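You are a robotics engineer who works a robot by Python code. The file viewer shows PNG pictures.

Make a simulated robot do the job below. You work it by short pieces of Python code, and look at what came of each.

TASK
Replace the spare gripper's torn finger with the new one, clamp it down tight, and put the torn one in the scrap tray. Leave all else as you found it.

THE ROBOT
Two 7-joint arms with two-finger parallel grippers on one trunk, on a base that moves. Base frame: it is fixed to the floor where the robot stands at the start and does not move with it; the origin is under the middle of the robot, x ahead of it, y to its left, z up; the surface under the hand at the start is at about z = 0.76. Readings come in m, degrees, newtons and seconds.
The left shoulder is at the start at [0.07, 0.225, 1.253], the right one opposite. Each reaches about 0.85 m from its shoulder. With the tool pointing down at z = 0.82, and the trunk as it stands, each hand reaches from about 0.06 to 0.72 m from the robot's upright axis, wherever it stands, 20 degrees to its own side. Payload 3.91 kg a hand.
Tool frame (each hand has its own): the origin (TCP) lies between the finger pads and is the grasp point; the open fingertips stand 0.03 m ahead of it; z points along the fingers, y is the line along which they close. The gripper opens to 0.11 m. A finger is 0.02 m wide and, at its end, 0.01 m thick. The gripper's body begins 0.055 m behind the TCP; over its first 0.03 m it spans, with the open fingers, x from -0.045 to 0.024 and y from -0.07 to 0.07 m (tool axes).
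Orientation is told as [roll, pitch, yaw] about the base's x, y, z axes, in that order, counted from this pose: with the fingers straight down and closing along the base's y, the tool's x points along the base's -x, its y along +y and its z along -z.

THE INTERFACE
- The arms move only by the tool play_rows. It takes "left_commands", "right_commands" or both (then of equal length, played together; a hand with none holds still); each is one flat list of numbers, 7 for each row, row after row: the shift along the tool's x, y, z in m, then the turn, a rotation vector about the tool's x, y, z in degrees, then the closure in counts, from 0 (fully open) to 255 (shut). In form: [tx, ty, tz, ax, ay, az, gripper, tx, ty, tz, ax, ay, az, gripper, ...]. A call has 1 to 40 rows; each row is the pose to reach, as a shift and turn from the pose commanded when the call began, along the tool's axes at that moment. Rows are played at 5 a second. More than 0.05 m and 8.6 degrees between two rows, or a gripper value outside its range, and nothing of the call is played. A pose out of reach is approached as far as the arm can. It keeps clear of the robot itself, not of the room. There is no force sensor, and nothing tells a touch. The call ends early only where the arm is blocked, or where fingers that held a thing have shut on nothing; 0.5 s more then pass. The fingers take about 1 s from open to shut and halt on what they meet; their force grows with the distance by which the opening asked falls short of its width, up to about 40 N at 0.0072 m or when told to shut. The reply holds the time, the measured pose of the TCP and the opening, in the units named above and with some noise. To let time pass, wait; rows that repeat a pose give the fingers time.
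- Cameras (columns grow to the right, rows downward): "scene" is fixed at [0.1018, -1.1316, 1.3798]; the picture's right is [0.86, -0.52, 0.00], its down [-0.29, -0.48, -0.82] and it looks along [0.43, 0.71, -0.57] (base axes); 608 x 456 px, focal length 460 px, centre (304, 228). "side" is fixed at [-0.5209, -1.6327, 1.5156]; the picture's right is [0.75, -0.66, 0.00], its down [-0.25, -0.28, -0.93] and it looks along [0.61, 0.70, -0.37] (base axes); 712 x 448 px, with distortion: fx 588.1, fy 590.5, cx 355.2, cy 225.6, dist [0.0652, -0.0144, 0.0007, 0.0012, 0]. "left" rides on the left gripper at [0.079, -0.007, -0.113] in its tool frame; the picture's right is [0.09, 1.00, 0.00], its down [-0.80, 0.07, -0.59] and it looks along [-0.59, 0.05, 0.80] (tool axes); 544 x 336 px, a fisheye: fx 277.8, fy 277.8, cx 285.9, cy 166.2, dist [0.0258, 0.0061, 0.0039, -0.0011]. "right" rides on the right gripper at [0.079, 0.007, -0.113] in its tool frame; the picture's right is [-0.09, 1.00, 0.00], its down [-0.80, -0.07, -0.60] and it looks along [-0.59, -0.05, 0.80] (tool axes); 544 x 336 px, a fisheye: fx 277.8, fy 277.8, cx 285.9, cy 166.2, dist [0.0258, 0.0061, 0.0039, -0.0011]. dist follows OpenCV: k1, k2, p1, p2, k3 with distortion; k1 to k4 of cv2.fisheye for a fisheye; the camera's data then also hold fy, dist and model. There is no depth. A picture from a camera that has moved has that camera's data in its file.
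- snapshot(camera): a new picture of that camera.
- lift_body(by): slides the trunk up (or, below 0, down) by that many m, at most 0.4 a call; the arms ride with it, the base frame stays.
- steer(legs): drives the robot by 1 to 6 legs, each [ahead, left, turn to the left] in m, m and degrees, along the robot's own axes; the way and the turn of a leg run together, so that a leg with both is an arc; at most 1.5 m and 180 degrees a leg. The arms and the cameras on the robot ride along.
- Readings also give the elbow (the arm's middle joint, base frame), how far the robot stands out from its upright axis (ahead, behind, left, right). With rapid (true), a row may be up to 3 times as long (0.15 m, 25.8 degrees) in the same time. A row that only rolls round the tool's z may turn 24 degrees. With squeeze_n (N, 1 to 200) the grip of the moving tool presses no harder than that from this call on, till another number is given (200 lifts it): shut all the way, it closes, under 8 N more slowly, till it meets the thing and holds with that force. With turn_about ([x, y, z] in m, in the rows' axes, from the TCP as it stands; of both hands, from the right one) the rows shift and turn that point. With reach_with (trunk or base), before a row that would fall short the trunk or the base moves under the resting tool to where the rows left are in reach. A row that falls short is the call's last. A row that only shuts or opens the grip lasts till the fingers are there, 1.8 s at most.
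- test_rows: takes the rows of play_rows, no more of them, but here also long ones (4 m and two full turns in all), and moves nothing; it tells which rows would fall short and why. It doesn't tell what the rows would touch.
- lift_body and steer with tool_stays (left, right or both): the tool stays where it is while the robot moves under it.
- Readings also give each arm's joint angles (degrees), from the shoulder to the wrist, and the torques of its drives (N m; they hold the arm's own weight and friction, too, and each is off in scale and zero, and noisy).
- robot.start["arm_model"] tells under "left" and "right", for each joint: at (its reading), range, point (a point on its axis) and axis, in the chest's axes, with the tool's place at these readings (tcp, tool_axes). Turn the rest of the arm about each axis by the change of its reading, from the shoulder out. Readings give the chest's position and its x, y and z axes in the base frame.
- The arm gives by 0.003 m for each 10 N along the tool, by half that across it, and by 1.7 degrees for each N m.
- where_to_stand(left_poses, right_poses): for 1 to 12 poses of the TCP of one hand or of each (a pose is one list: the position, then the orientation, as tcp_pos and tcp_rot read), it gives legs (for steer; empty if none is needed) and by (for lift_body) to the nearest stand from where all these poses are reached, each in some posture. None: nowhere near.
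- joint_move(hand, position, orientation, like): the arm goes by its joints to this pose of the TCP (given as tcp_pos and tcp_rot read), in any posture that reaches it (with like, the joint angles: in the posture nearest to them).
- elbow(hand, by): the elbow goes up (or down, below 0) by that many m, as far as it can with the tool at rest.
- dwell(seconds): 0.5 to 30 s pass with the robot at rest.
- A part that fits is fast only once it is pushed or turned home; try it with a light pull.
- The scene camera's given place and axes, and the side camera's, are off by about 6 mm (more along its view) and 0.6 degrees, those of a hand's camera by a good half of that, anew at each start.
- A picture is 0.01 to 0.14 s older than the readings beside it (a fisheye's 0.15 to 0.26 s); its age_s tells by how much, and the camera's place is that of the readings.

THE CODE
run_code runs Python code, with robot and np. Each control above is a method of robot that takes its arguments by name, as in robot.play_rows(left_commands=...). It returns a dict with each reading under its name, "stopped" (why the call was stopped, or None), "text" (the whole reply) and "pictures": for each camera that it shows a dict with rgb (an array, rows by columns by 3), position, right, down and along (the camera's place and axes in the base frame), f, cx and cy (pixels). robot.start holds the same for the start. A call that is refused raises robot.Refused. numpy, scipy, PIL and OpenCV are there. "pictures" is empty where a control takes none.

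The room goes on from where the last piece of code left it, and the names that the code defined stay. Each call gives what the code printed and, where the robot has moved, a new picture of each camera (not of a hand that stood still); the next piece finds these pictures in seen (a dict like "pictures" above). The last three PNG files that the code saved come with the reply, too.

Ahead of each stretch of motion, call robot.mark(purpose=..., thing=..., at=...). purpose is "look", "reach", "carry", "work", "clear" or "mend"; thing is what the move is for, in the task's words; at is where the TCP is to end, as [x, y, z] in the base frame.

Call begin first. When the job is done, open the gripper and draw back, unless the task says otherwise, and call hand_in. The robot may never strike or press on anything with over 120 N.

Request:
begin()

```text
The code runs in /workdir/runs/start0.
t: 0.0
left_tcp_pos: [0.442, -0.0439, 1.1308]
left_tcp_rot: [0.2, 0.0, 0.0]
left_gripper_width: 0.1101
left_joint angles: [141.7, -0.8, -124.0, 95.8, -49.5, 48.0, -171.5]
left_joint torques: [19.86, 5.62, 5.1, -4.39, -0.08, 0.09, -0.06]
left_elbow: [0.2664, 0.202, 1.4829]
right_tcp_pos: [0.3954, -0.498, 1.0634]
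right_tcp_rot: [0.1, 0.1, 0.0]
right_gripper_width: 0.11
right_joint angles: [-6.2, 117.2, -3.0, 101.8, -74.3, 24.3, 106.0]
right_joint torques: [9.29, 11.41, 8.07, -2.07, 0.07, 0.13, 0.09]
right_elbow: [0.1026, -0.4924, 1.3864]
trunk travel left (down, up): [-0.748, 0.192]
robot x, y, heading: [-0.0016, -0.0023, -0.2]
stands out: [0.488, 0.265, 0.287, 0.567]
chest position: [0.0049, -0.0043, 1.2528]
chest axes: [[1.0, 0.0, -0.0034], [0.0, 1.0, 0.0024], [0.0034, -0.0024, 1.0]]
at 0 s; pictures: scene, right, left, side
```

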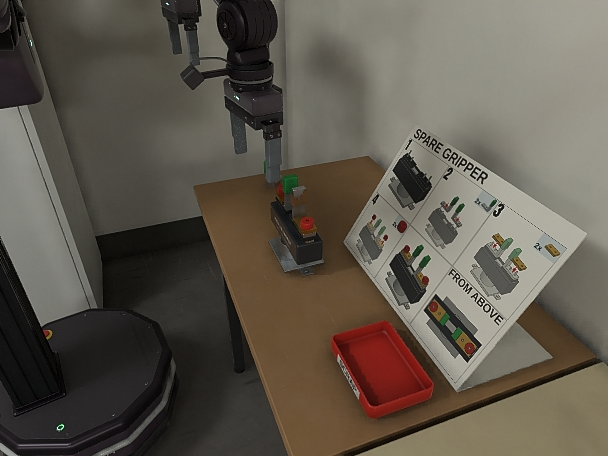

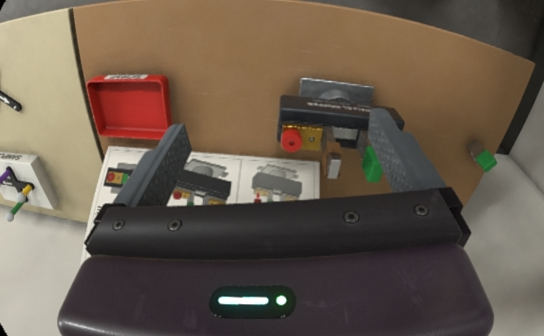

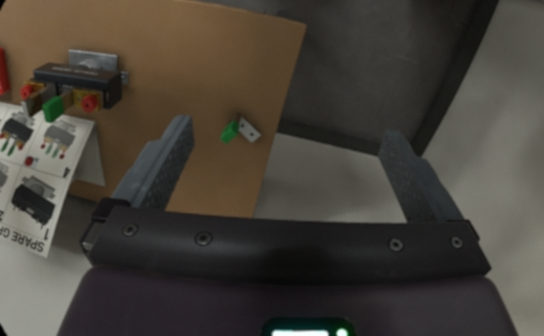

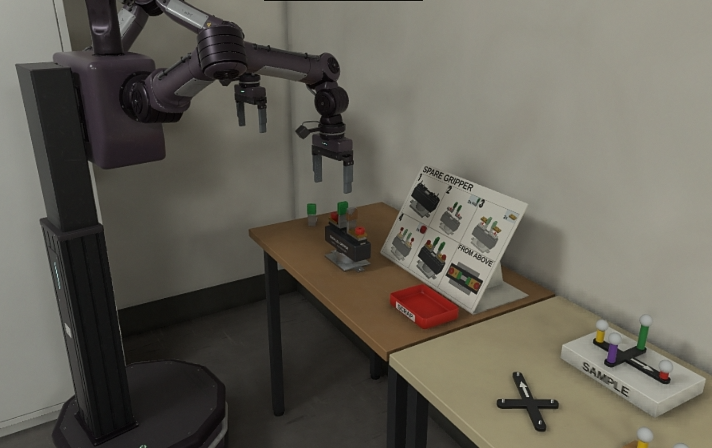

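```python
from PIL import Image
import cv2, os
print(robot.start.keys())
P=robot.start['pictures']
for k,v in P.items():
    print(k,{a:(b if a!='rgb' else b.shape) for a,b in v.items()})
def crop(p,box,s,name):
    im=Image.fromarray(p['rgb'] if isinstance(p,dict) else p).crop(box)
    im=im.resize((int(im.width*s),int(im.height*s)),Image.LANCZOS); im.save(name); return name
crop(P['scene'],(330,110,600,400),4,'a.png')
crop(P['scene'],(240,140,360,290),7,'b.png')
crop(P['right'],(250,50,510,220),5,'c.png')
print(robot.start['arm_model'])
```

```text
dict_keys(['stopped', 'text', 't', 'left_tcp_pos', 'left_tcp_rot', 'left_gripper_width', 'left_joint angles', 'left_joint torques', 'left_elbow', 'right_tcp_pos', 'right_tcp_rot', 'right_gripper_width', 'right_joint angles', 'right_joint torques', 'right_elbow', 'trunk travel left (down, up)', 'robot x, y, heading', 'stands out', 'chest position', 'chest axes', 'pictures', 'arm_model'])
scene {'position': array([ 0.1018, -1.1316,  1.3798]), 'right': array([ 0.8558, -0.5174,  0.    ]), 'down': array([-0.2924, -0.4836, -0.825 ]), 'along': array([ 0.4269,  0.706 , -0.5651]), 'f': 460.0, 'cx': 304.0, 'cy': 228.0, 'age_s': 0.107, 'rgb': (456, 608, 3)}
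right {'position': array([ 0.3169, -0.4903,  1.1763]), 'right': array([ 0.0891,  0.996 , -0.0011]), 'down': array([ 0.8018, -0.0711,  0.5934]), 'along': array([ 0.5909, -0.0537, -0.8049]), 'f': 277.8, 'cx': 285.9, 'cy': 166.2, 'fy': 277.8, 'dist': array([ 0.0258,  0.0061,  0.0039, -0.0011]), 'model': 'fisheye', 'age_s': 0.213, 'rgb': (336, 544, 3)}
left {'position': array([ 0.363 , -0.0504,  1.2429]), 'right': array([-0.0886,  0.9961,  0.0011]), 'down': array([0.8023, 0.0707, 0.5928]), 'along': array([ 0.5904,  0.0534, -0.8053]), 'f': 277.8, 'cx': 285.9, 'cy': 166.2, 'fy': 277.8, 'dist': array([ 0.0258,  0.0061,  0.0039, -0.0011]), 'model': 'fisheye', 'age_s': 0.189, 'rgb': (336, 544, 3)}
side {'position': array([-0.5209, -1.6327,  1.5156]), 'right': array([ 0.7514, -0.6599,  0.    ]), 'down': array([-0.2455, -0.2795, -0.9282]), 'along': array([ 0.6125,  0.6975, -0.372 ]), 'f': 588.1, 'cx': 355.2, 'cy': 225.6, 'fy': 590.5, 'dist': array([ 0.0652, -0.0144,  0.0007,  0.0012,  0.    ]), 'model': 'radial', 'age_s': 0.102, 'rgb': (448, 712, 3)}
{'left': {'at': [141.68, -0.82, -123.95, 95.77, -49.52, 48.01, -171.54], 'range': [[-66.0, 170.0], [-23.0, 147.0], [-147.0, 147.0], [2.0, 144.0], [-84.0, 84.0], [-115.0, 115.0], [-172.0, 172.0]], 'point': [[0.0657, 0.158, 0.0], [0.0657, 0.228, -0.0001], [0.1213, 0.2269, 0.0707], [0.2596, 0.2076, 0.2288], [0.3776, -0.0293, 0.1213], [0.433, -0.0377, 0.0715], [0.4333, -0.0379, 0.0165]], 'axis': [[0.0, -1.0, 0.0024], [-0.7866, 0.0015, 0.6174], [-0.6174, 0.0124, -0.7866], [0.6574, 0.5573, -0.5072], [-0.6577, 0.0959, -0.7472], [0.1471, 0.9891, -0.0026], [-0.0055, 0.0034, 1.0]], 'slides': [False, False, False, False, False, False, False], 'tcp': [0.434, -0.0384, -0.1185], 'tool_axes': [[-1.0, -0.0001, -0.0055], [-0.0001, 1.0, -0.0034], [0.0055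, -0.0034, -1.0]]}, 'right': {'at': [-6.19, 117.22, -3.02, 101.78, -74.34, 24.33, 106.01], 'range': [[-66.0, 170.0], [-23.0, 147.0], [-147.0, 147.0], [2.0, 144.0], [-84.0, 84.0], [-115.0, 115.0], [-172.0, 172.0]], 'point': [[0.0657, -0.152, 0.0008], [0.0657, -0.222, 0.0009], [0.07, -0.302, 0.0421], [0.0998, -0.489, 0.135], [0.3778, -0.4616, 0.0747], [0.3867, -0.4915, 0.0065], [0.387, -0.4917, -0.0485]], 'axis': [[0.0, -1.0, 0.0024], [-0.9945, 0.0003, 0.1045], [0.0478, -0.8882, 0.457], [0.1451, 0.4588, 0.8766], [0.2486, -0.8745, 0.4166], [0.9613, 0.2755, 0.0047], [0.0059, -0.0036, -1.0]], 'slides': [False, False, False, False, False, False, False], 'tcp': [0.3878, -0.4922, -0.1835], 'tool_axes': [[-1.0, 0.0004, -0.0059], [0.0004, 1.0, -0.0036], [0.0059, -0.0036, -1.0]]}}
at 0 s; pictures: a.png, b.png, c.png
```

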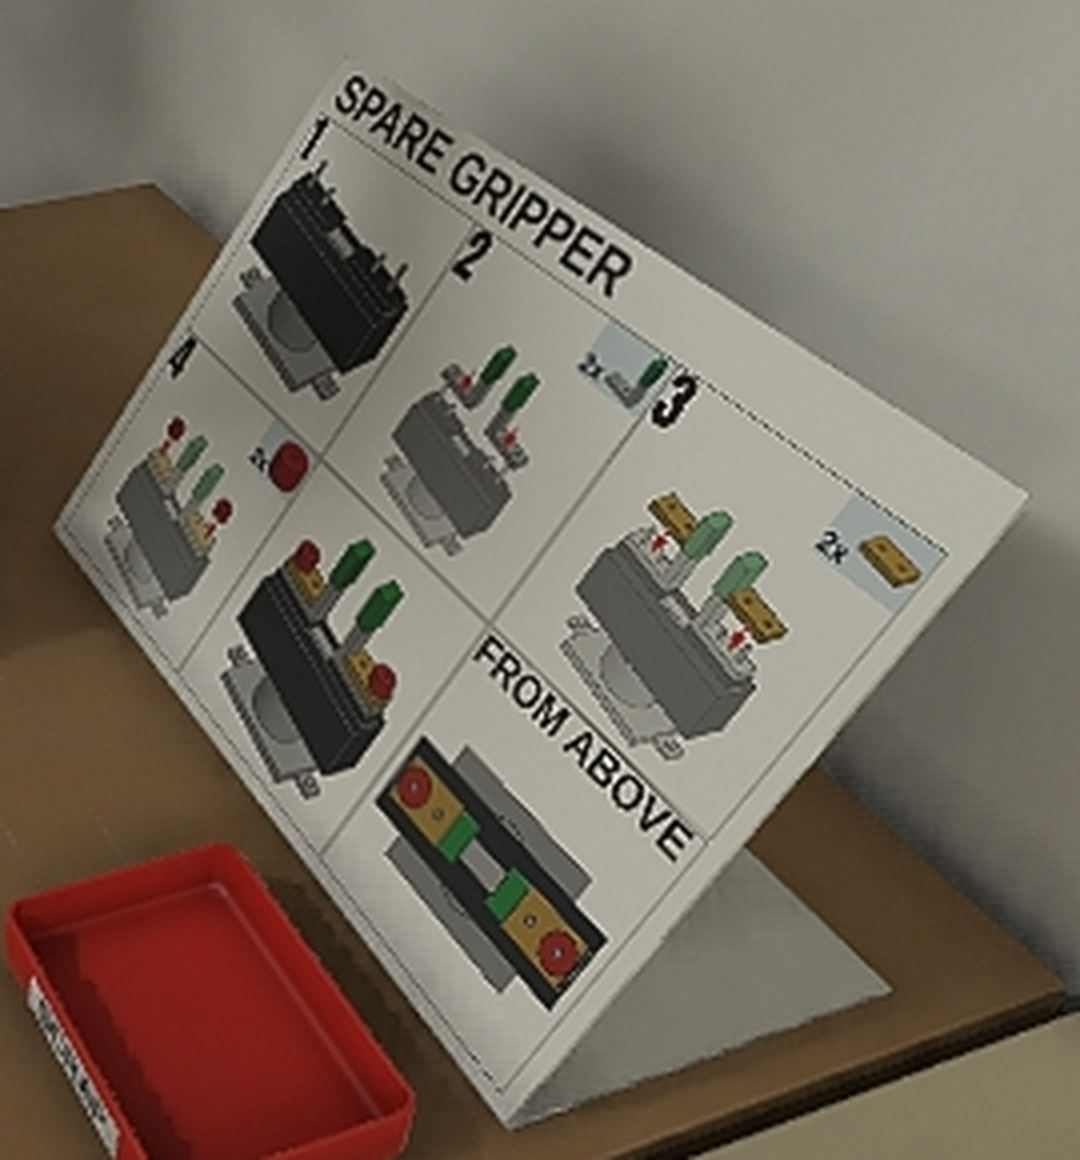

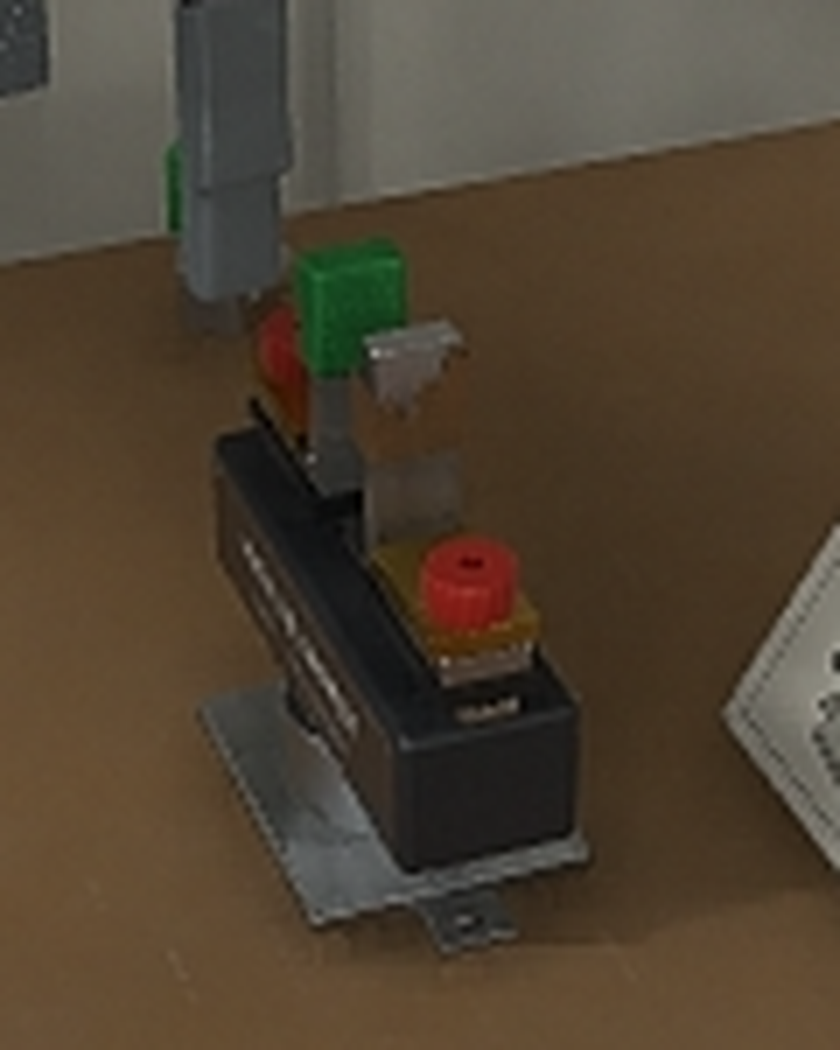

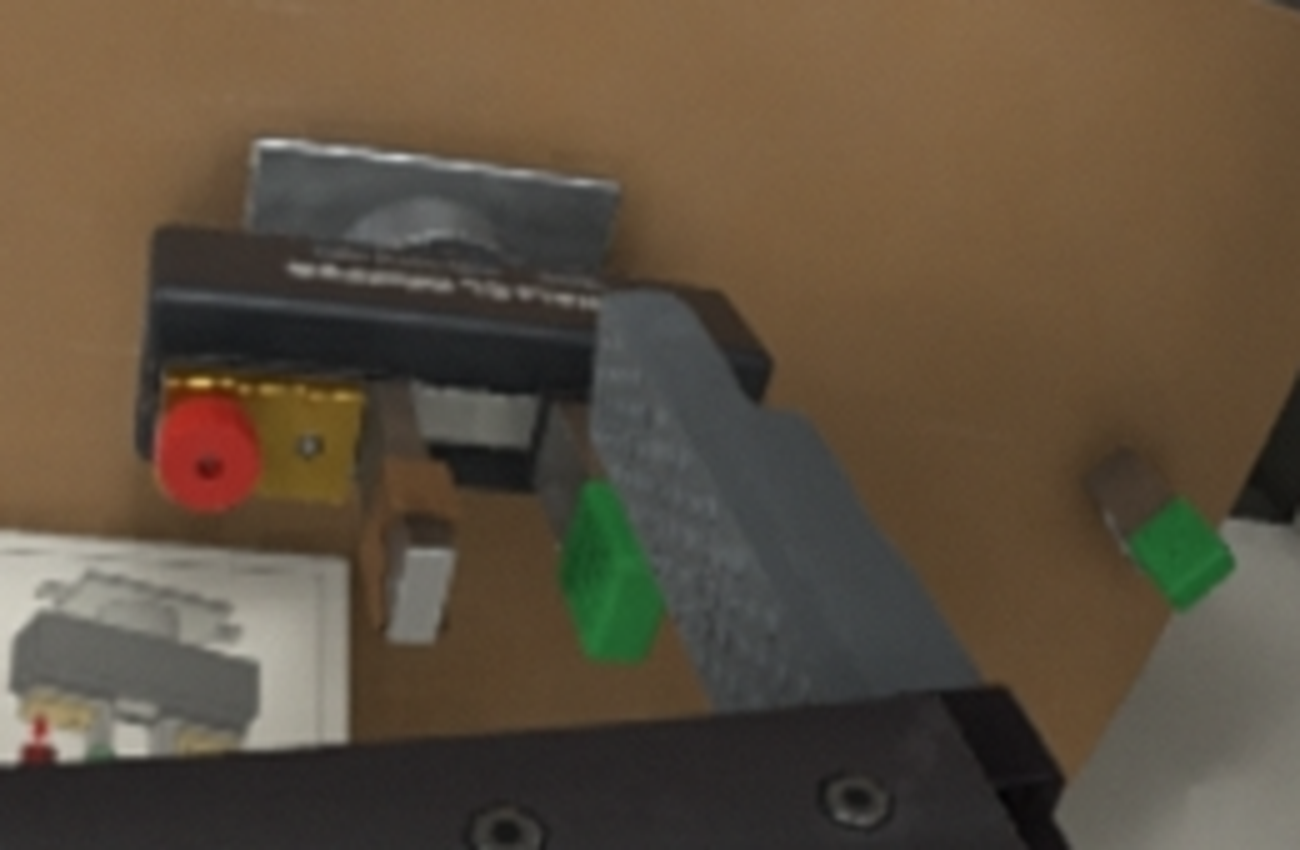

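```python
def snap(cam,n=1):
    ps=[robot.snapshot(camera=cam) for i in range(n)]
    p=dict(ps[-1]['pictures'][cam])
    p['rgb']=np.clip(np.mean([q['pictures'][cam]['rgb'].astype(float) for q in ps],0)+.5,0,255).astype(np.uint8)
    for k in ('position','right','down','along'):
        p[k]=np.mean([q['pictures'][cam][k] for q in ps],0)
    p['r']=ps[-1]
    return p
import time
t0=time.time()
S0={c:snap(c,6) for c in ['scene','side','left','right']}
print(time.time()-t0, S0['right']['r']['text'])
crop(S0['side'],(290,150,540,340),5,'a.png')
crop(S0['left'],(0,30,280,260),5,'b.png')
crop(S0['right'],(70,60,340,220),5,'c.png')
```

```text
11.759915351867676 taken
at 0 s; pictures: a.png, b.png, c.png
```

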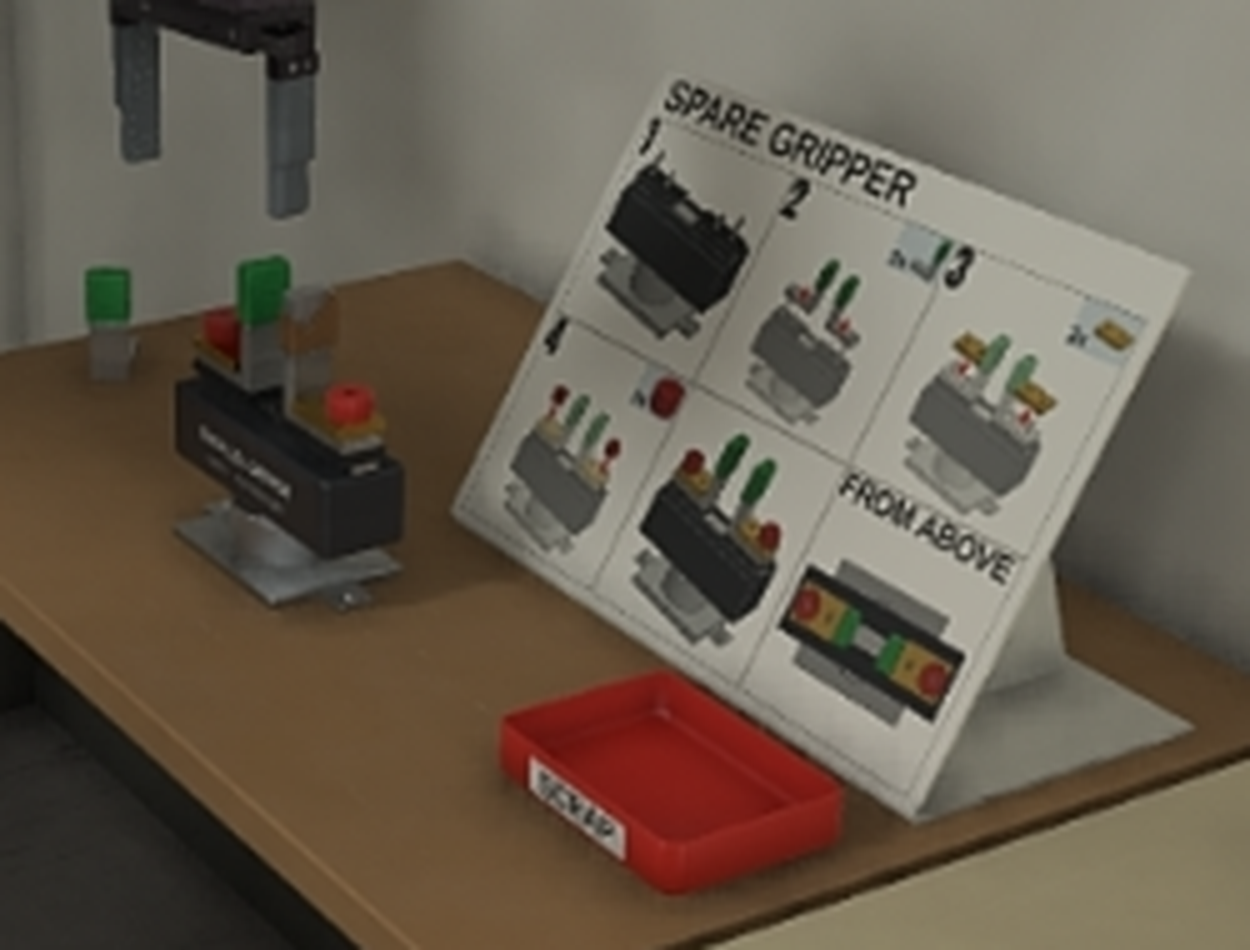

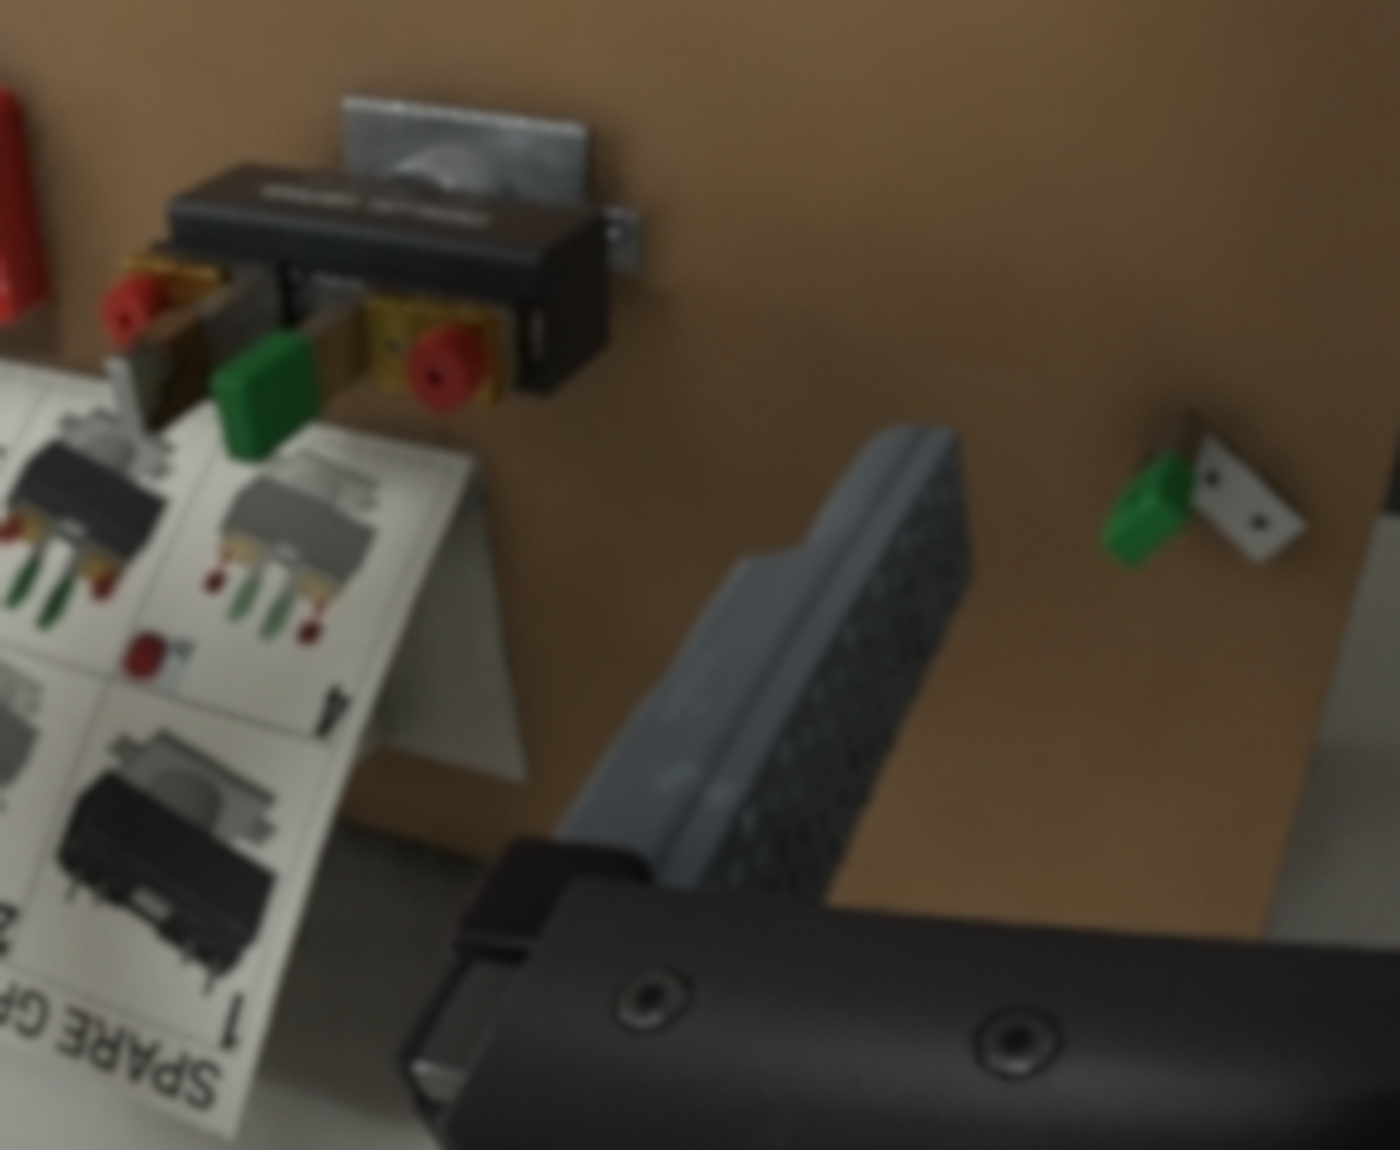

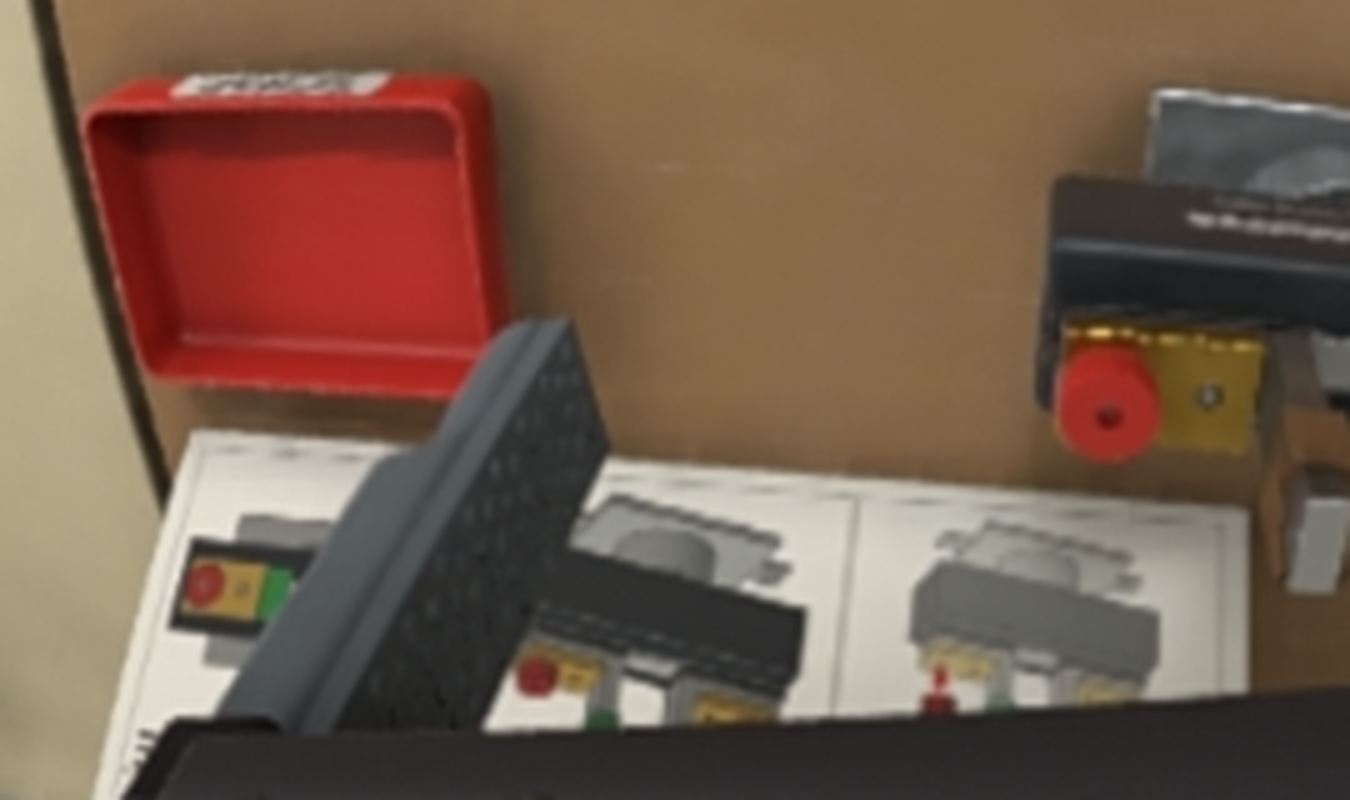

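```python
from scipy.spatial.transform import Rotation as Rot
from scipy.optimize import least_squares
np.set_printoptions(precision=4,suppress=True,linewidth=160)
def camR(p):
    M=np.array([p['right'],p['down'],p['along']],float).T
    U,_,Vt=np.linalg.svd(M); return U@Vt
def Kof(p): return np.array([[p['f'],0,p['cx']],[0,p.get('fy',p['f']),p['cy']],[0,0,1.]])
def ray(p,uv):
    uv=np.array(uv,float).reshape(-1,1,2)
    if p.get('model')=='fisheye': n=cv2.fisheye.undistortPoints(uv,Kof(p),np.array(p['dist']))
    elif p.get('model')=='radial': n=cv2.undistortPoints(uv,Kof(p),np.array(p['dist']))
    else: n=cv2.undistortPoints(uv,Kof(p),None)
    n=n.reshape(-1,2); d=np.c_[n,np.ones(len(n))]@camR(p).T
    d/=np.linalg.norm(d,axis=1)[:,None]
    return np.array(p['position']),(d[0] if len(d)==1 else d)
def proj(p,X):
    X=np.array(X,float).reshape(-1,3); c=(X-p['position'])@camR(p)
    if p.get('model')=='fisheye':
        r=np.hypot(c[:,0],c[:,1]); th=np.arctan2(r,c[:,2]); k=p['dist']
        td=th*(1+k[0]*th**2+k[1]*th**4+k[2]*th**6+k[3]*th**8)
        uv=np.c_[p['f']*td*c[:,0]/np.maximum(r,1e-12)+p['cx'],p['fy']*td*c[:,1]/np.maximum(r,1e-12)+p['cy']]
    else:
        uv=cv2.projectPoints(c,np.zeros(3),np.zeros(3),Kof(p),np.array(p['dist']) if 'dist' in p else None)[0].reshape(-1,2)
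    return uv[0] if len(uv)==1 else uv
def onz(p,uv,z):
    o,d=ray(p,uv)
    if d.ndim==1: return o+d*(z-o[2])/d[2]
    return o+d*((z-o[2])/d[:,2])[:,None]
def tri(obs):
    A=np.zeros((3,3));b=np.zeros(3)
    for p,uv in obs:
        o,d=ray(p,uv);M=np.eye(3)-np.outer(d,d);A+=M;b+=M@o
    X=np.linalg.solve(A,b)
    return X,[np.round(proj(p,X)-np.array(uv),1) for p,uv in obs]
def cp(x0,y0,s): return lambda u,v:(x0+u/s-.5,y0+v/s-.5)
sc=cp(240,140,7); sd=cp(290,150,5); lf=cp(0,30,5); rt=cp(70,60,5); rt2=cp(250,50,5)
print('nut',tri([(S0['scene'],sc(471,563)),(S0['right'],rt(1108,415)),(S0['left'],lf(122,317)),(S0['side'],sd(350,391))]))
print('nut hands',tri([(S0['right'],rt(1108,415)),(S0['left'],lf(122,317))]))
print('torn top',tri([(S0['scene'],sc(412,335)),(S0['right'],rt2(419,594)),(S0['left'],lf(127,397)),(S0['side'],sd(308,290))]))
print('torn top hands',tri([(S0['right'],rt2(419,594)),(S0['left'],lf(127,397))]))
print('green top',tri([(S0['scene'],sc(350,252)),(S0['right'],rt2(625,620)),(S0['left'],lf(235,418)),(S0['side'],sd(263,261))]))
print('new top',tri([(S0['right'],rt2(1203,582)),(S0['left'],lf(1133,530)),(S0['side'],sd(108,271))]))
print('base corner near',tri([(S0['scene'],sc(315,918)),(S0['right'],rt(1153,92)),(S0['left'],lf(345,100)),(S0['side'],sd(272,600))]))
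print('base corner far',tri([(S0['scene'],sc(200,708)),(S0['right'],rt2(620,185)),(S0['left'],lf(587,126)),(S0['side'],sd(177,527))]))
print('tray',onz(S0['right'],[rt(85,112),rt(460,108),rt(495,398),rt(150,382)],0.79))
print('new holes',onz(S0['left'],[lf(1213,478),lf(1259,522),lf(1208,435),lf(1306,524),lf(1261,563)],0.766))
print('far nut',onz(S0['left'],lf(436,377),0.9))
```

```text
nut (array([ 0.4945, -0.4971,  0.8932]), [array([ 1.2, -2.4]), array([2.6, 2.8]), array([-1.1, -3.5]), array([0.6, 1.9])])
nut hands (array([ 0.4989, -0.5008,  0.8874]), [array([-0.3,  3.6]), array([ 0.5, -2.4])])
torn top (array([ 0.504 , -0.4507,  0.9384]), [array([ 1.5, -1.5]), array([4.3, 3.4]), array([-1.5, -3.8]), array([0.6, 1.7])])
torn top hands (array([ 0.5093, -0.4548,  0.9317]), [array([-0.3,  3.8]), array([ 0.6, -2.6])])
green top (array([ 0.5128, -0.4016,  0.9396]), [array([ 1.7, -1.4]), array([5.7, 1.9]), array([-2.1, -3. ]), array([0.8, 2. ])])
new top (array([ 0.6019, -0.1328,  0.8394]), [array([4., 2.]), array([-1.4, -0.8]), array([0.8, 1.9])])
base corner near (array([ 0.4541, -0.4772,  0.7697]), [array([ 1.7, -2.4]), array([2.8, 1.1]), array([-1.3, -3.1]), array([0.8, 1.8])])
base corner far (array([ 0.4756, -0.361 ,  0.767 ]), [array([ 1.4, -2.3]), array([2.6, 1.2]), array([-1.4, -2.4]), array([0.4, 2.2])])
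tray [[ 0.3967 -0.8325  0.79  ]
 [ 0.4233 -0.6905  0.79  ]
 [ 0.5256 -0.7104  0.79  ]
 [ 0.5009 -0.8526  0.79  ]]
new holes [[ 0.6211 -0.1125  0.766 ]
 [ 0.6395 -0.094   0.766 ]
 [ 0.6025 -0.1146  0.766 ]
 [ 0.639  -0.0754  0.766 ]
 [ 0.6586 -0.0928  0.766 ]]
far nut [ 0.5239 -0.3459  0.9   ]
at 0 s; pictures: none, as the robot has not moved
```

```python
from PIL import ImageDraw
R0=np.diag([-1.,1,-1])
def Rof(rpy): return Rot.from_euler('xyz',rpy,degrees=True).as_matrix()@R0
def rpyof(R): return Rot.from_matrix(R@R0.T).as_euler('xyz',degrees=True)
def view(p,box,s,name,pts=None,lines=None,grid=0,gamma=1.0):
    a=p['rgb']
    if gamma!=1: a=(255*(a/255.)**gamma).astype(np.uint8)
    im=Image.fromarray(a).crop(box); im=im.resize((int(im.width*s),int(im.height*s)),Image.BICUBIC)
    d=ImageDraw.Draw(im); T=lambda uv:((uv[0]+.5-box[0])*s,(uv[1]+.5-box[1])*s)
    if pts is not None:
        for uv in np.reshape(proj(p,pts),(-1,2)):
            x,y=T(uv); d.line([x-5,y,x+5,y],fill=(0,255,255)); d.line([x,y-5,x,y+5],fill=(0,255,255))
    for L in (lines or []):
        L=np.array(L); Q=np.concatenate([np.linspace(L[i],L[i+1],6) for i in range(len(L)-1)])
        d.line([T(uv) for uv in proj(p,Q)],fill=(0,255,255))
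    if name: im.save(name)
    return im
st=robot.start
pr=np.array(st['right_tcp_pos']);Rr=Rof(st['right_tcp_rot'])
tips=np.array([[x,y,z] for x in(-.01,.01) for y in(-.055,.055,-.065,.065) for z in (.03,)])
view(S0['right'],(80,90,480,260),3.5,'a.png',pts=pr+tips@Rr.T,gamma=.7)
view(S0['scene'],(170,40,310,200),7,'b.png',pts=pr+tips@Rr.T,gamma=.7)
view(S0['side'],(220,60,370,210),7,'c.png',pts=pr+tips@Rr.T,gamma=.7)
```

```text
at 0 s; pictures: a.png, b.png, c.png
```

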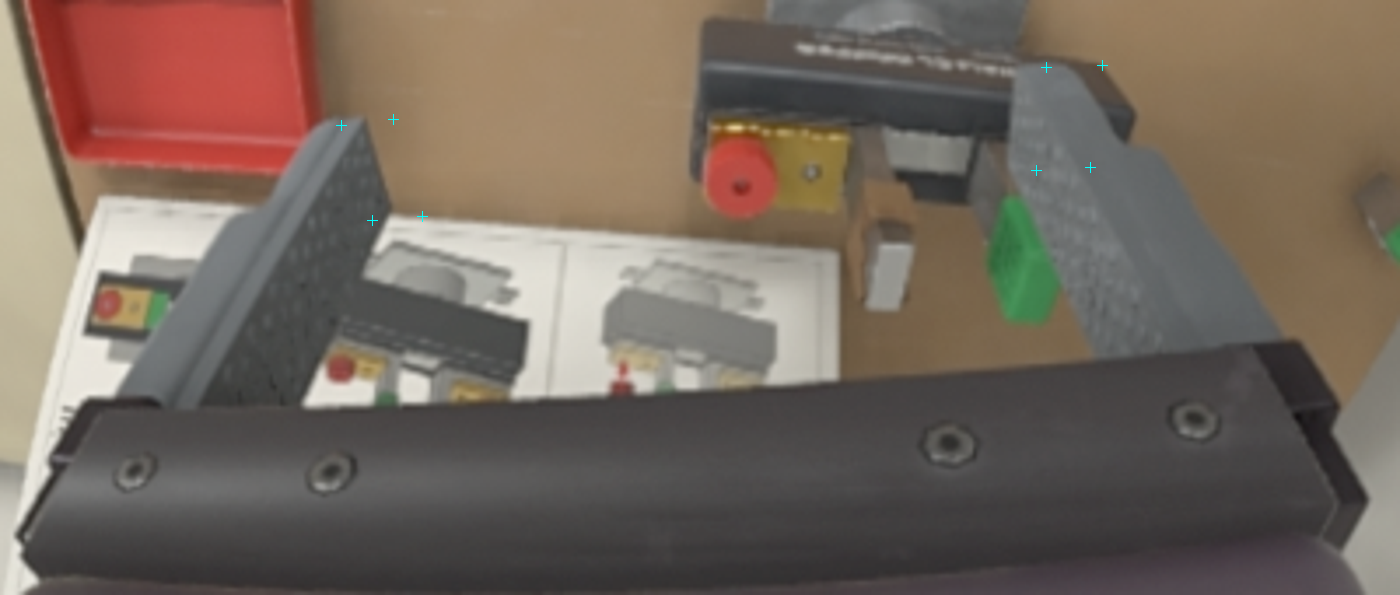

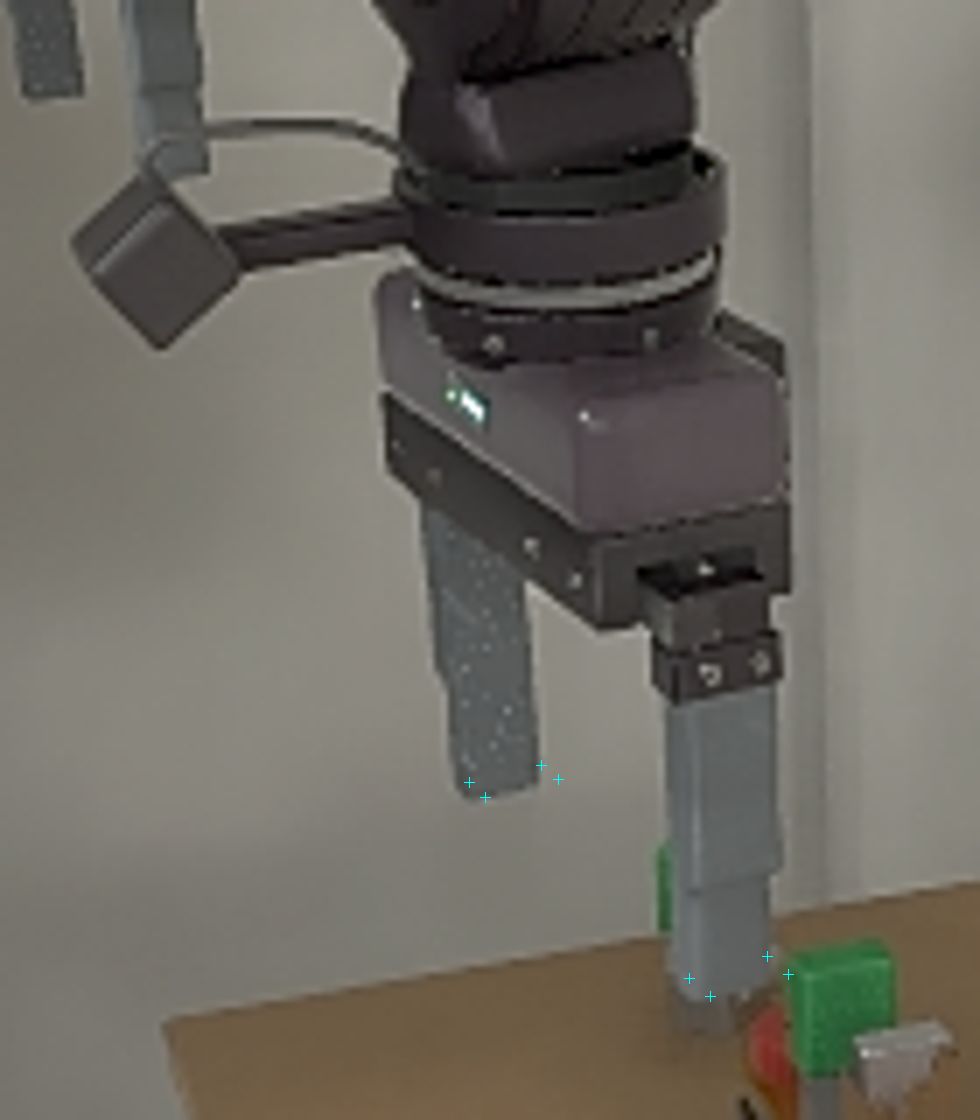

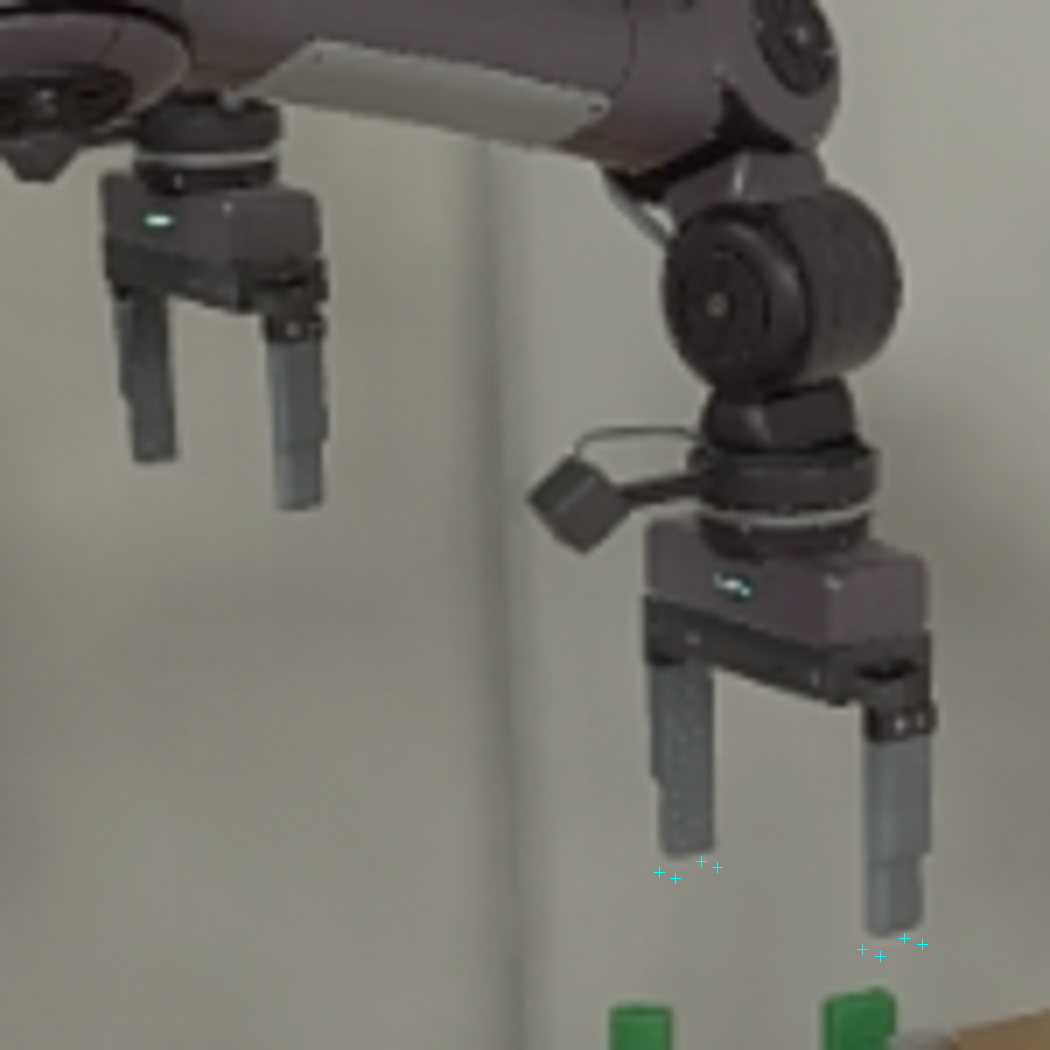

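```python
for i in range(4):
    r=robot.snapshot(camera='right'); p=r['pictures']['right']; print(p['position'],p['right'],p['down'],p['along'],list(r.keys()))
def montage(ims,name,cols=None):
    cols=cols or len(ims); rows=(len(ims)+cols-1)//cols
    w=max(i.width for i in ims);h=max(i.height for i in ims)
    M=Image.new('RGB',(w*cols,h*rows))
    for k,i in enumerate(ims): M.paste(i,((k%cols)*w,(k//cols)*h))
    M.save(name)
montage([view(S0['right'],(140,110,210,180),10,None,gamma=.7),view(S0['right'],(355,95,425,165),10,None,gamma=.7)],'a.png')
montage([view(S0['left'],(140,105,210,175),10,None,gamma=.6),view(S0['left'],(365,115,435,185),10,None,gamma=.6)],'b.png')
```

```text
[ 0.3169 -0.4903  1.1763] [ 0.0891  0.996  -0.0011] [ 0.8018 -0.0711  0.5934] [ 0.5909 -0.0537 -0.8049] ['stopped', 'text', 'taken', 'pictures']
[ 0.3169 -0.4903  1.1763] [ 0.0891  0.996  -0.0011] [ 0.8018 -0.0711  0.5934] [ 0.5909 -0.0537 -0.8049] ['stopped', 'text', 'taken', 'pictures']
[ 0.3169 -0.4903  1.1763] [ 0.0891  0.996  -0.0011] [ 0.8018 -0.0711  0.5934] [ 0.5909 -0.0537 -0.8049] ['stopped', 'text', 'taken', 'pictures']
[ 0.3169 -0.4903  1.1763] [ 0.0891  0.996  -0.0011] [ 0.8018 -0.0711  0.5934] [ 0.5909 -0.0537 -0.8049] ['stopped', 'text', 'taken', 'pictures']
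at 0 s; pictures: a.png, b.png
```

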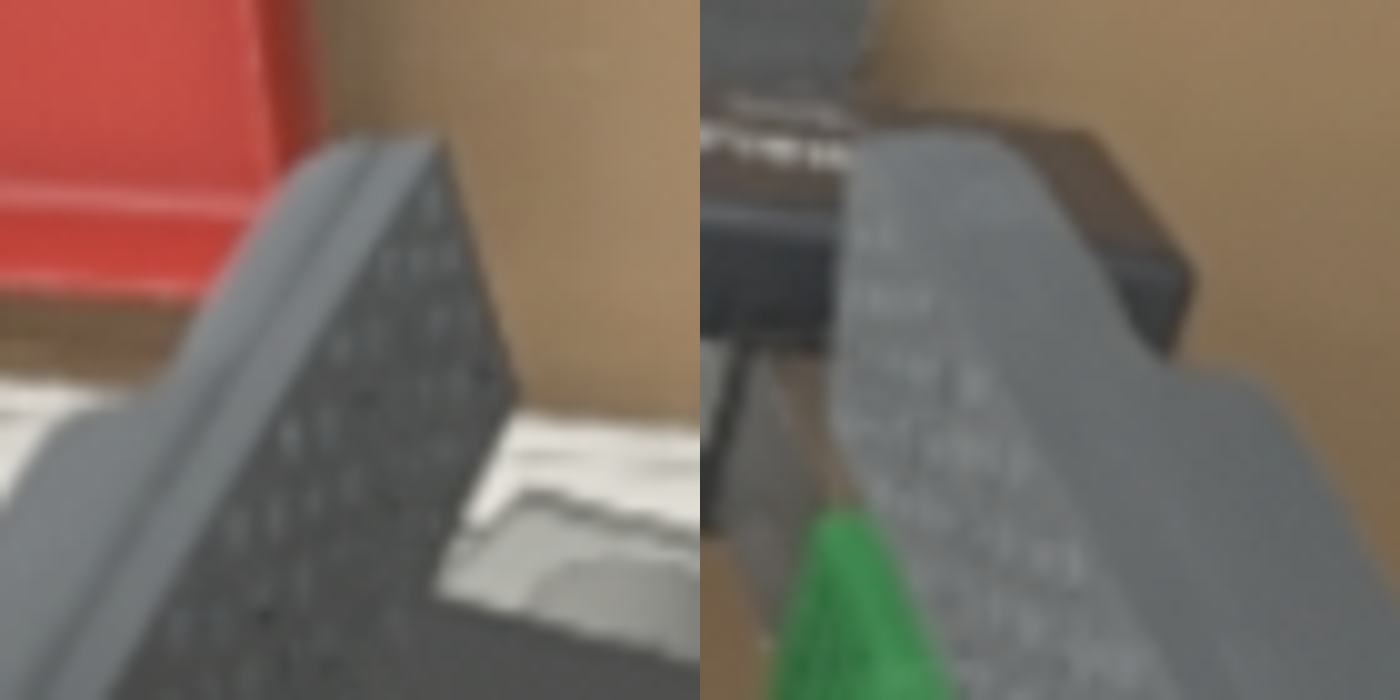

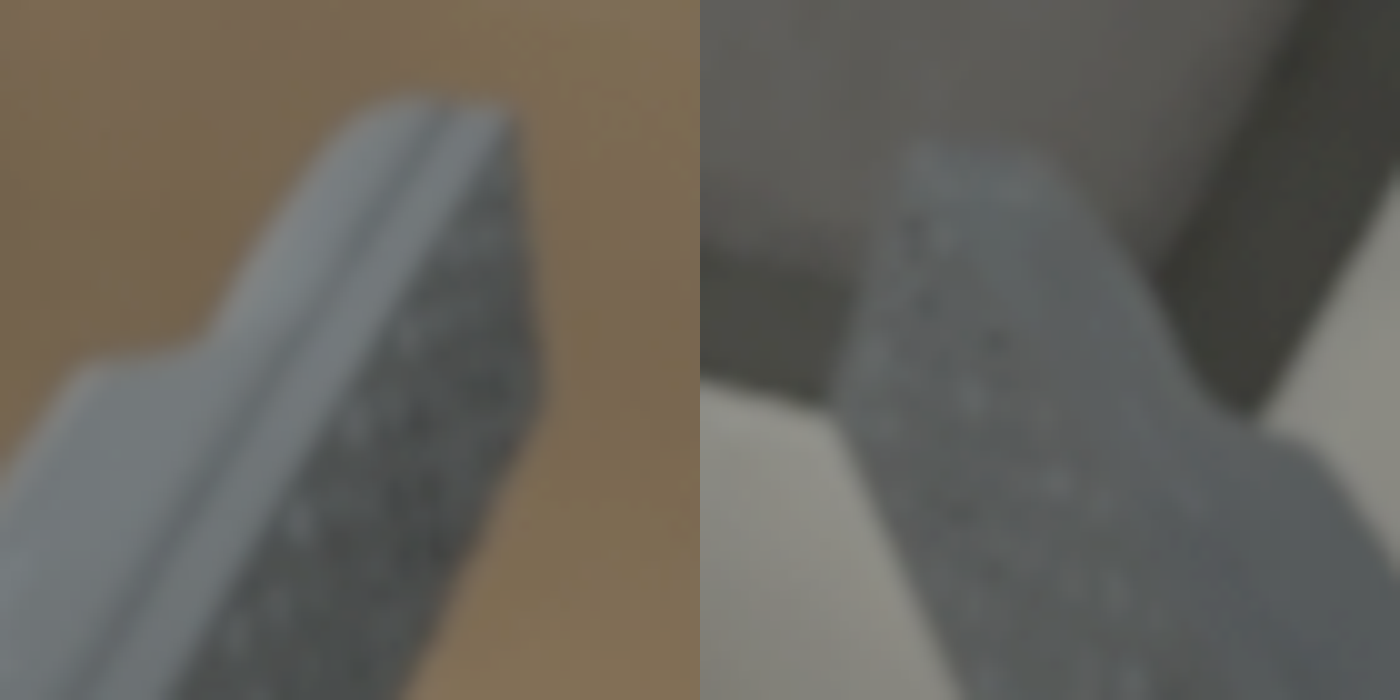

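```python
def darkc(p,uv,r=3,ch=None):
    a=p['rgb'].astype(float); g=a.mean(2) if ch is None else a[...,ch]
    u,v=uv
    yy,xx=np.mgrid[:g.shape[0],:g.shape[1]]
    for i in range(6):
        m=(xx-u)**2+(yy-v)**2<=r*r
        th=np.percentile(g[m],55); w=np.clip(th-g,0,None)*m
        u,v=(w*xx).sum()/w.sum(),(w*yy).sum()/w.sum()
    return np.array([u,v])
c=cp(80,90,3.5)
scR=[darkc(S0['right'],c(*q),3.5) for q in [(134,471),(331,473),(949,445),(1194,420)]]
scL=[darkc(S0['left'],q,3.5) for q in [(130,229.5),(203,238),(395.5,244.5),(457.5,242)]]
print(scR,scL)
# nominal mounts from start
MNT={}
for h in('left','right'):
    s=1 if h=='right' else -1
    M=np.array([[-0.09*s,1,0],[-0.80,-0.07*s,-0.595],[-0.59,-0.053*s,0.804]]).T
    Rt=Rof(st[h+'_tcp_rot']); pt=np.array(st[h+'_tcp_pos'])
    print(h,Rt.T@(P[h]['position']-pt),'\n',(Rt.T@camR(P[h])).T)
```

```text
[array([118.1343, 223.6266]), array([174.1674, 224.1955]), array([350.8416, 216.05  ]), array([420.9379, 209.0664])] [array([129.5884, 228.7497]), array([202.7734, 237.3619]), array([395.357 , 244.1202]), array([456.3268, 241.6649])]
left [ 0.079  -0.0061 -0.1121] 
 [[ 0.0886  0.9961  0.0024]
 [-0.8022  0.0728 -0.5926]
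 [-0.5904  0.0506  0.8055]]
right [ 0.0787  0.0079 -0.1127] 
 [[-0.0891  0.996   0.0027]
 [-0.8007 -0.07   -0.5949]
 [-0.5923 -0.0551  0.8038]]
at 0 s; pictures: none, as the robot has not moved
```

```python
LOG={'left':[], 'right':[]}   # (cam pose, tcp reading)
def addlog(h,p,r): LOG[h].append((np.array(p['position']),camR(p),np.array(r[h+'_tcp_pos']),Rof(r[h+'_tcp_rot'])))
for h in LOG: addlog(h,P[h],st)
def nominal(h):
    s=1 if h=='right' else -1
    a=np.radians(5.1)*s; b=np.arcsin(0.5945)
    Rz=Rot.from_rotvec([0,0,a]).as_matrix()
    M=Rz@np.array([[0,1,0],[-np.cos(b),0,-np.sin(b)],[-np.sin(b),0,np.cos(b)]]).T
    return np.array([0.079,0.007*s,-0.1127]),M
MNT={h:nominal(h) for h in LOG}
def toolpose(p,h):
    t,M=MNT[h]; R=camR(p)@M.T
    return np.array(p['position'])-R@t,R
DL={c:np.zeros(6) for c in S0}
def cal(p,c,d=None):
    d=DL[c] if d is None else d
    R=camR(p); q=dict(p); q['position']=np.array(p['position'])+R@d[:3]
    R2=R@Rot.from_rotvec(d[3:]).as_matrix(); q['right'],q['down'],q['along']=R2.T
    return q
PIC={c+'0':(c,S0[c]) for c in S0}
OBS=[]  # (pic,name,uv,sigma)
def ob(name,sig=0.6,**k):
    for a,b in k.items(): OBS.append((a,name,np.array(b,float),sig))
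ob('nut',scene0=sc(471,563),right0=rt(1108,415),left0=lf(122,317),side0=sd(350,391))
ob('torn',scene0=sc(412,335),right0=rt2(419,594),left0=lf(127,397),side0=sd(308,290))
ob('green',1.2,scene0=sc(350,252),right0=rt2(625,620),left0=lf(235,418),side0=sd(263,261))
ob('new',1.0,right0=rt2(1203,582),left0=lf(1133,530),side0=sd(108,271))
ob('bc1',scene0=sc(315,918),right0=rt(1153,92),left0=lf(345,100),side0=sd(272,600))
ob('bc2',scene0=sc(200,708),right0=rt2(620,185),left0=lf(587,126),side0=sd(177,527))
sb=cp(330,110,4)
ob('boardBL',scene0=sb(53,530),right0=rt(1248,511),left0=lf(475,456),side0=sd(452,515))
ob('boardBR',scene0=sb(509,1130),right0=rt(192,431),side0=sd(915,821))
ob('boardTL',scene0=sb(347,55),left0=lf(232,1140),side0=sd(668,68))
ob('boardTR',scene0=sb(1029,495),side0=sd(1192,271))
TOBS=[] # (pic,hand,pic for tool pose, xyz in tool,uv,sigma)
for h,L in (('right',[cp(140,110,10)(445,130),cp(140,110,10)(523,398),cp(355,95,10)(152,130),cp(355,95,10)(128,420)]),
            ('left',[cp(140,105,10)(520,105),cp(140,105,10)(548,400),cp(365,115,10)(205,140),cp(365,115,10)(128,405)])):
    for X,uv in zip([(.01,-.055,.03),(-.01,-.055,.03),(.01,.055,.03),(-.01,.055,.03)],L):
        TOBS.append((h+'0',h,h+'0',np.array(X),np.array(uv),0.7))
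c=cp(170,40,7)
TOBS+= [('scene0','right','right0',np.array([0,.055,.03]),np.array(c(503,794)),.7),
        ('scene0','left','left0',np.array([0,.055,.03]),np.array(c(58,98)),.7)]
c=cp(220,60,7)
TOBS+= [('side0','right','right0',np.array([0,.055,.03]),np.array(c(693,855)),.7),
        ('side0','left','left0',np.array([0,.055,.03]),np.array(c(158,461)),.7),
        ('side0','right','right0',np.array([0,-.064,.03]),np.array(c(900,931)),.9),
        ('side0','left','left0',np.array([0,-.064,.03]),np.array(c(304,508)),.9)]
CAMS=['scene','side','left','right']
PT={}
def BA(verbose=True):
    names=sorted({o[1] for o in OBS})
    for n in names:
        if n not in PT: PT[n]=tri([(cal(PIC[o[0]][1],PIC[o[0]][0]),o[2]) for o in OBS if o[1]==n])[0]
    x0=np.r_[np.concatenate([DL[c] for c in CAMS]),[.024,.027,.05,-.06],np.concatenate([PT[n] for n in names])]
    def f(x,det=False):
        D={c:x[6*i:6*i+6] for i,c in enumerate(CAMS)}; s=x[24:28]; X=dict(zip(names,x[28:].reshape(-1,3)))
        Q={k:cal(p,c,D[c]) for k,(c,p) in PIC.items()}
        r=[];lab=[]
        for pic,n,uv,sg in OBS: r.append((proj(Q[pic],X[n])-uv)/sg); lab.append((pic,n,sg))
        for pic,h,tp,Xt,uv,sg in TOBS:
            t,R=toolpose(PIC[tp][1],h); r.append((proj(Q[pic],t+R@Xt)-uv)/sg); lab.append((pic,str(Xt),sg))
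        for h,L in(('right',scR),('left',scL)):
            t,R=toolpose(PIC[h+'0'][1],h)
            for y,uv in zip((-s[2],-s[1],s[1],s[2]),L):
                r.append((proj(Q[h+'0'],t+R@np.array([s[0],y,s[3]]))-uv)/.4); lab.append((h,'screw',.4))
        if det: return list(zip(lab,r))
        r.append([(s[0]-.024)/.002])
        for c in CAMS:
            k=1 if c in('scene','side') else .55
            r.append(D[c]/np.array([.006,.006,.009,.0105,.0105,.0105])/k)
        return np.concatenate(r)
    sol=least_squares(f,x0,x_scale=1e-3); x=sol.x
    cov=np.linalg.inv(sol.jac.T@sol.jac); sdv=np.sqrt(np.diag(cov))
    for i,c in enumerate(CAMS):
        DL[c]=x[6*i:6*i+6]; print(c,DL[c][:3]*1e3,np.degrees(DL[c][3:]),'+-',sdv[6*i:6*i+3]*1e3,np.degrees(sdv[6*i+3:6*i+6]))
    print('screws',x[24:28],'cost',sol.cost*2,len(sol.fun)-len(x))
    for i,n in enumerate(names): PT[n]=x[28+3*i:31+3*i]; print(n,PT[n],sdv[28+3*i:31+3*i]*1e3)
    if verbose:
        for l,r in f(x,True):
            if np.abs(r).max()>1.5: print(l,r*l[2])
BA()
```

```text
scene [ 4.5541 -0.6532  7.0869] [ 0.0831 -0.0818 -0.0174] +- [3.2292 3.1088 3.2355] [0.1971 0.2083 0.1781]
side [-0.0332  1.1405 -7.4623] [-0.2526  0.0509 -0.1193] +- [4.7132 4.7208 5.9295] [0.1652 0.1631 0.1862]
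left [-1.9181 -3.2913  6.1363] [ 0.0805 -0.0251  0.5914] +- [0.288  0.5464 0.435 ] [0.1933 0.1142 0.071 ]
right [ 4.8069  0.4458 -0.6063] [-0.2387  0.3391 -0.2472] +- [0.3846 0.5719 0.4635] [0.2014 0.1348 0.0795]
screws [ 0.0234  0.0248  0.0452 -0.0635] cost 38.49620984476771 81
bc1 [ 0.4567 -0.4738  0.7629] [1.3347 0.9346 1.6647]
bc2 [ 0.4777 -0.3568  0.7609] [1.3616 0.9642 1.6276]
boardBL [ 0.6212 -0.4489  0.7595] [1.752  1.1092 1.8689]
boardBR [ 0.5459 -0.8662  0.7581] [1.7795 1.9583 1.972 ]
boardTL [ 0.7696 -0.4775  1.0222] [1.7848 1.4338 1.5741]
boardTR [ 0.6986 -0.8897  1.02  ] [8.2144 4.2432 4.583 ]
green [ 0.5152 -0.3986  0.9343] [1.5669 1.3177 1.7122]
new [ 0.6008 -0.1312  0.8356] [2.1282 1.598  2.5264]
nut [ 0.4969 -0.4937  0.8871] [1.1305 0.7948 1.3013]
torn [ 0.5061 -0.4475  0.9327] [1.0541 0.7372 1.1352]
('left0', '[-0.01   0.055  0.03 ]', 0.7) [-0.4094  1.1252]
at 0 s; pictures: none, as the robot has not moved
```

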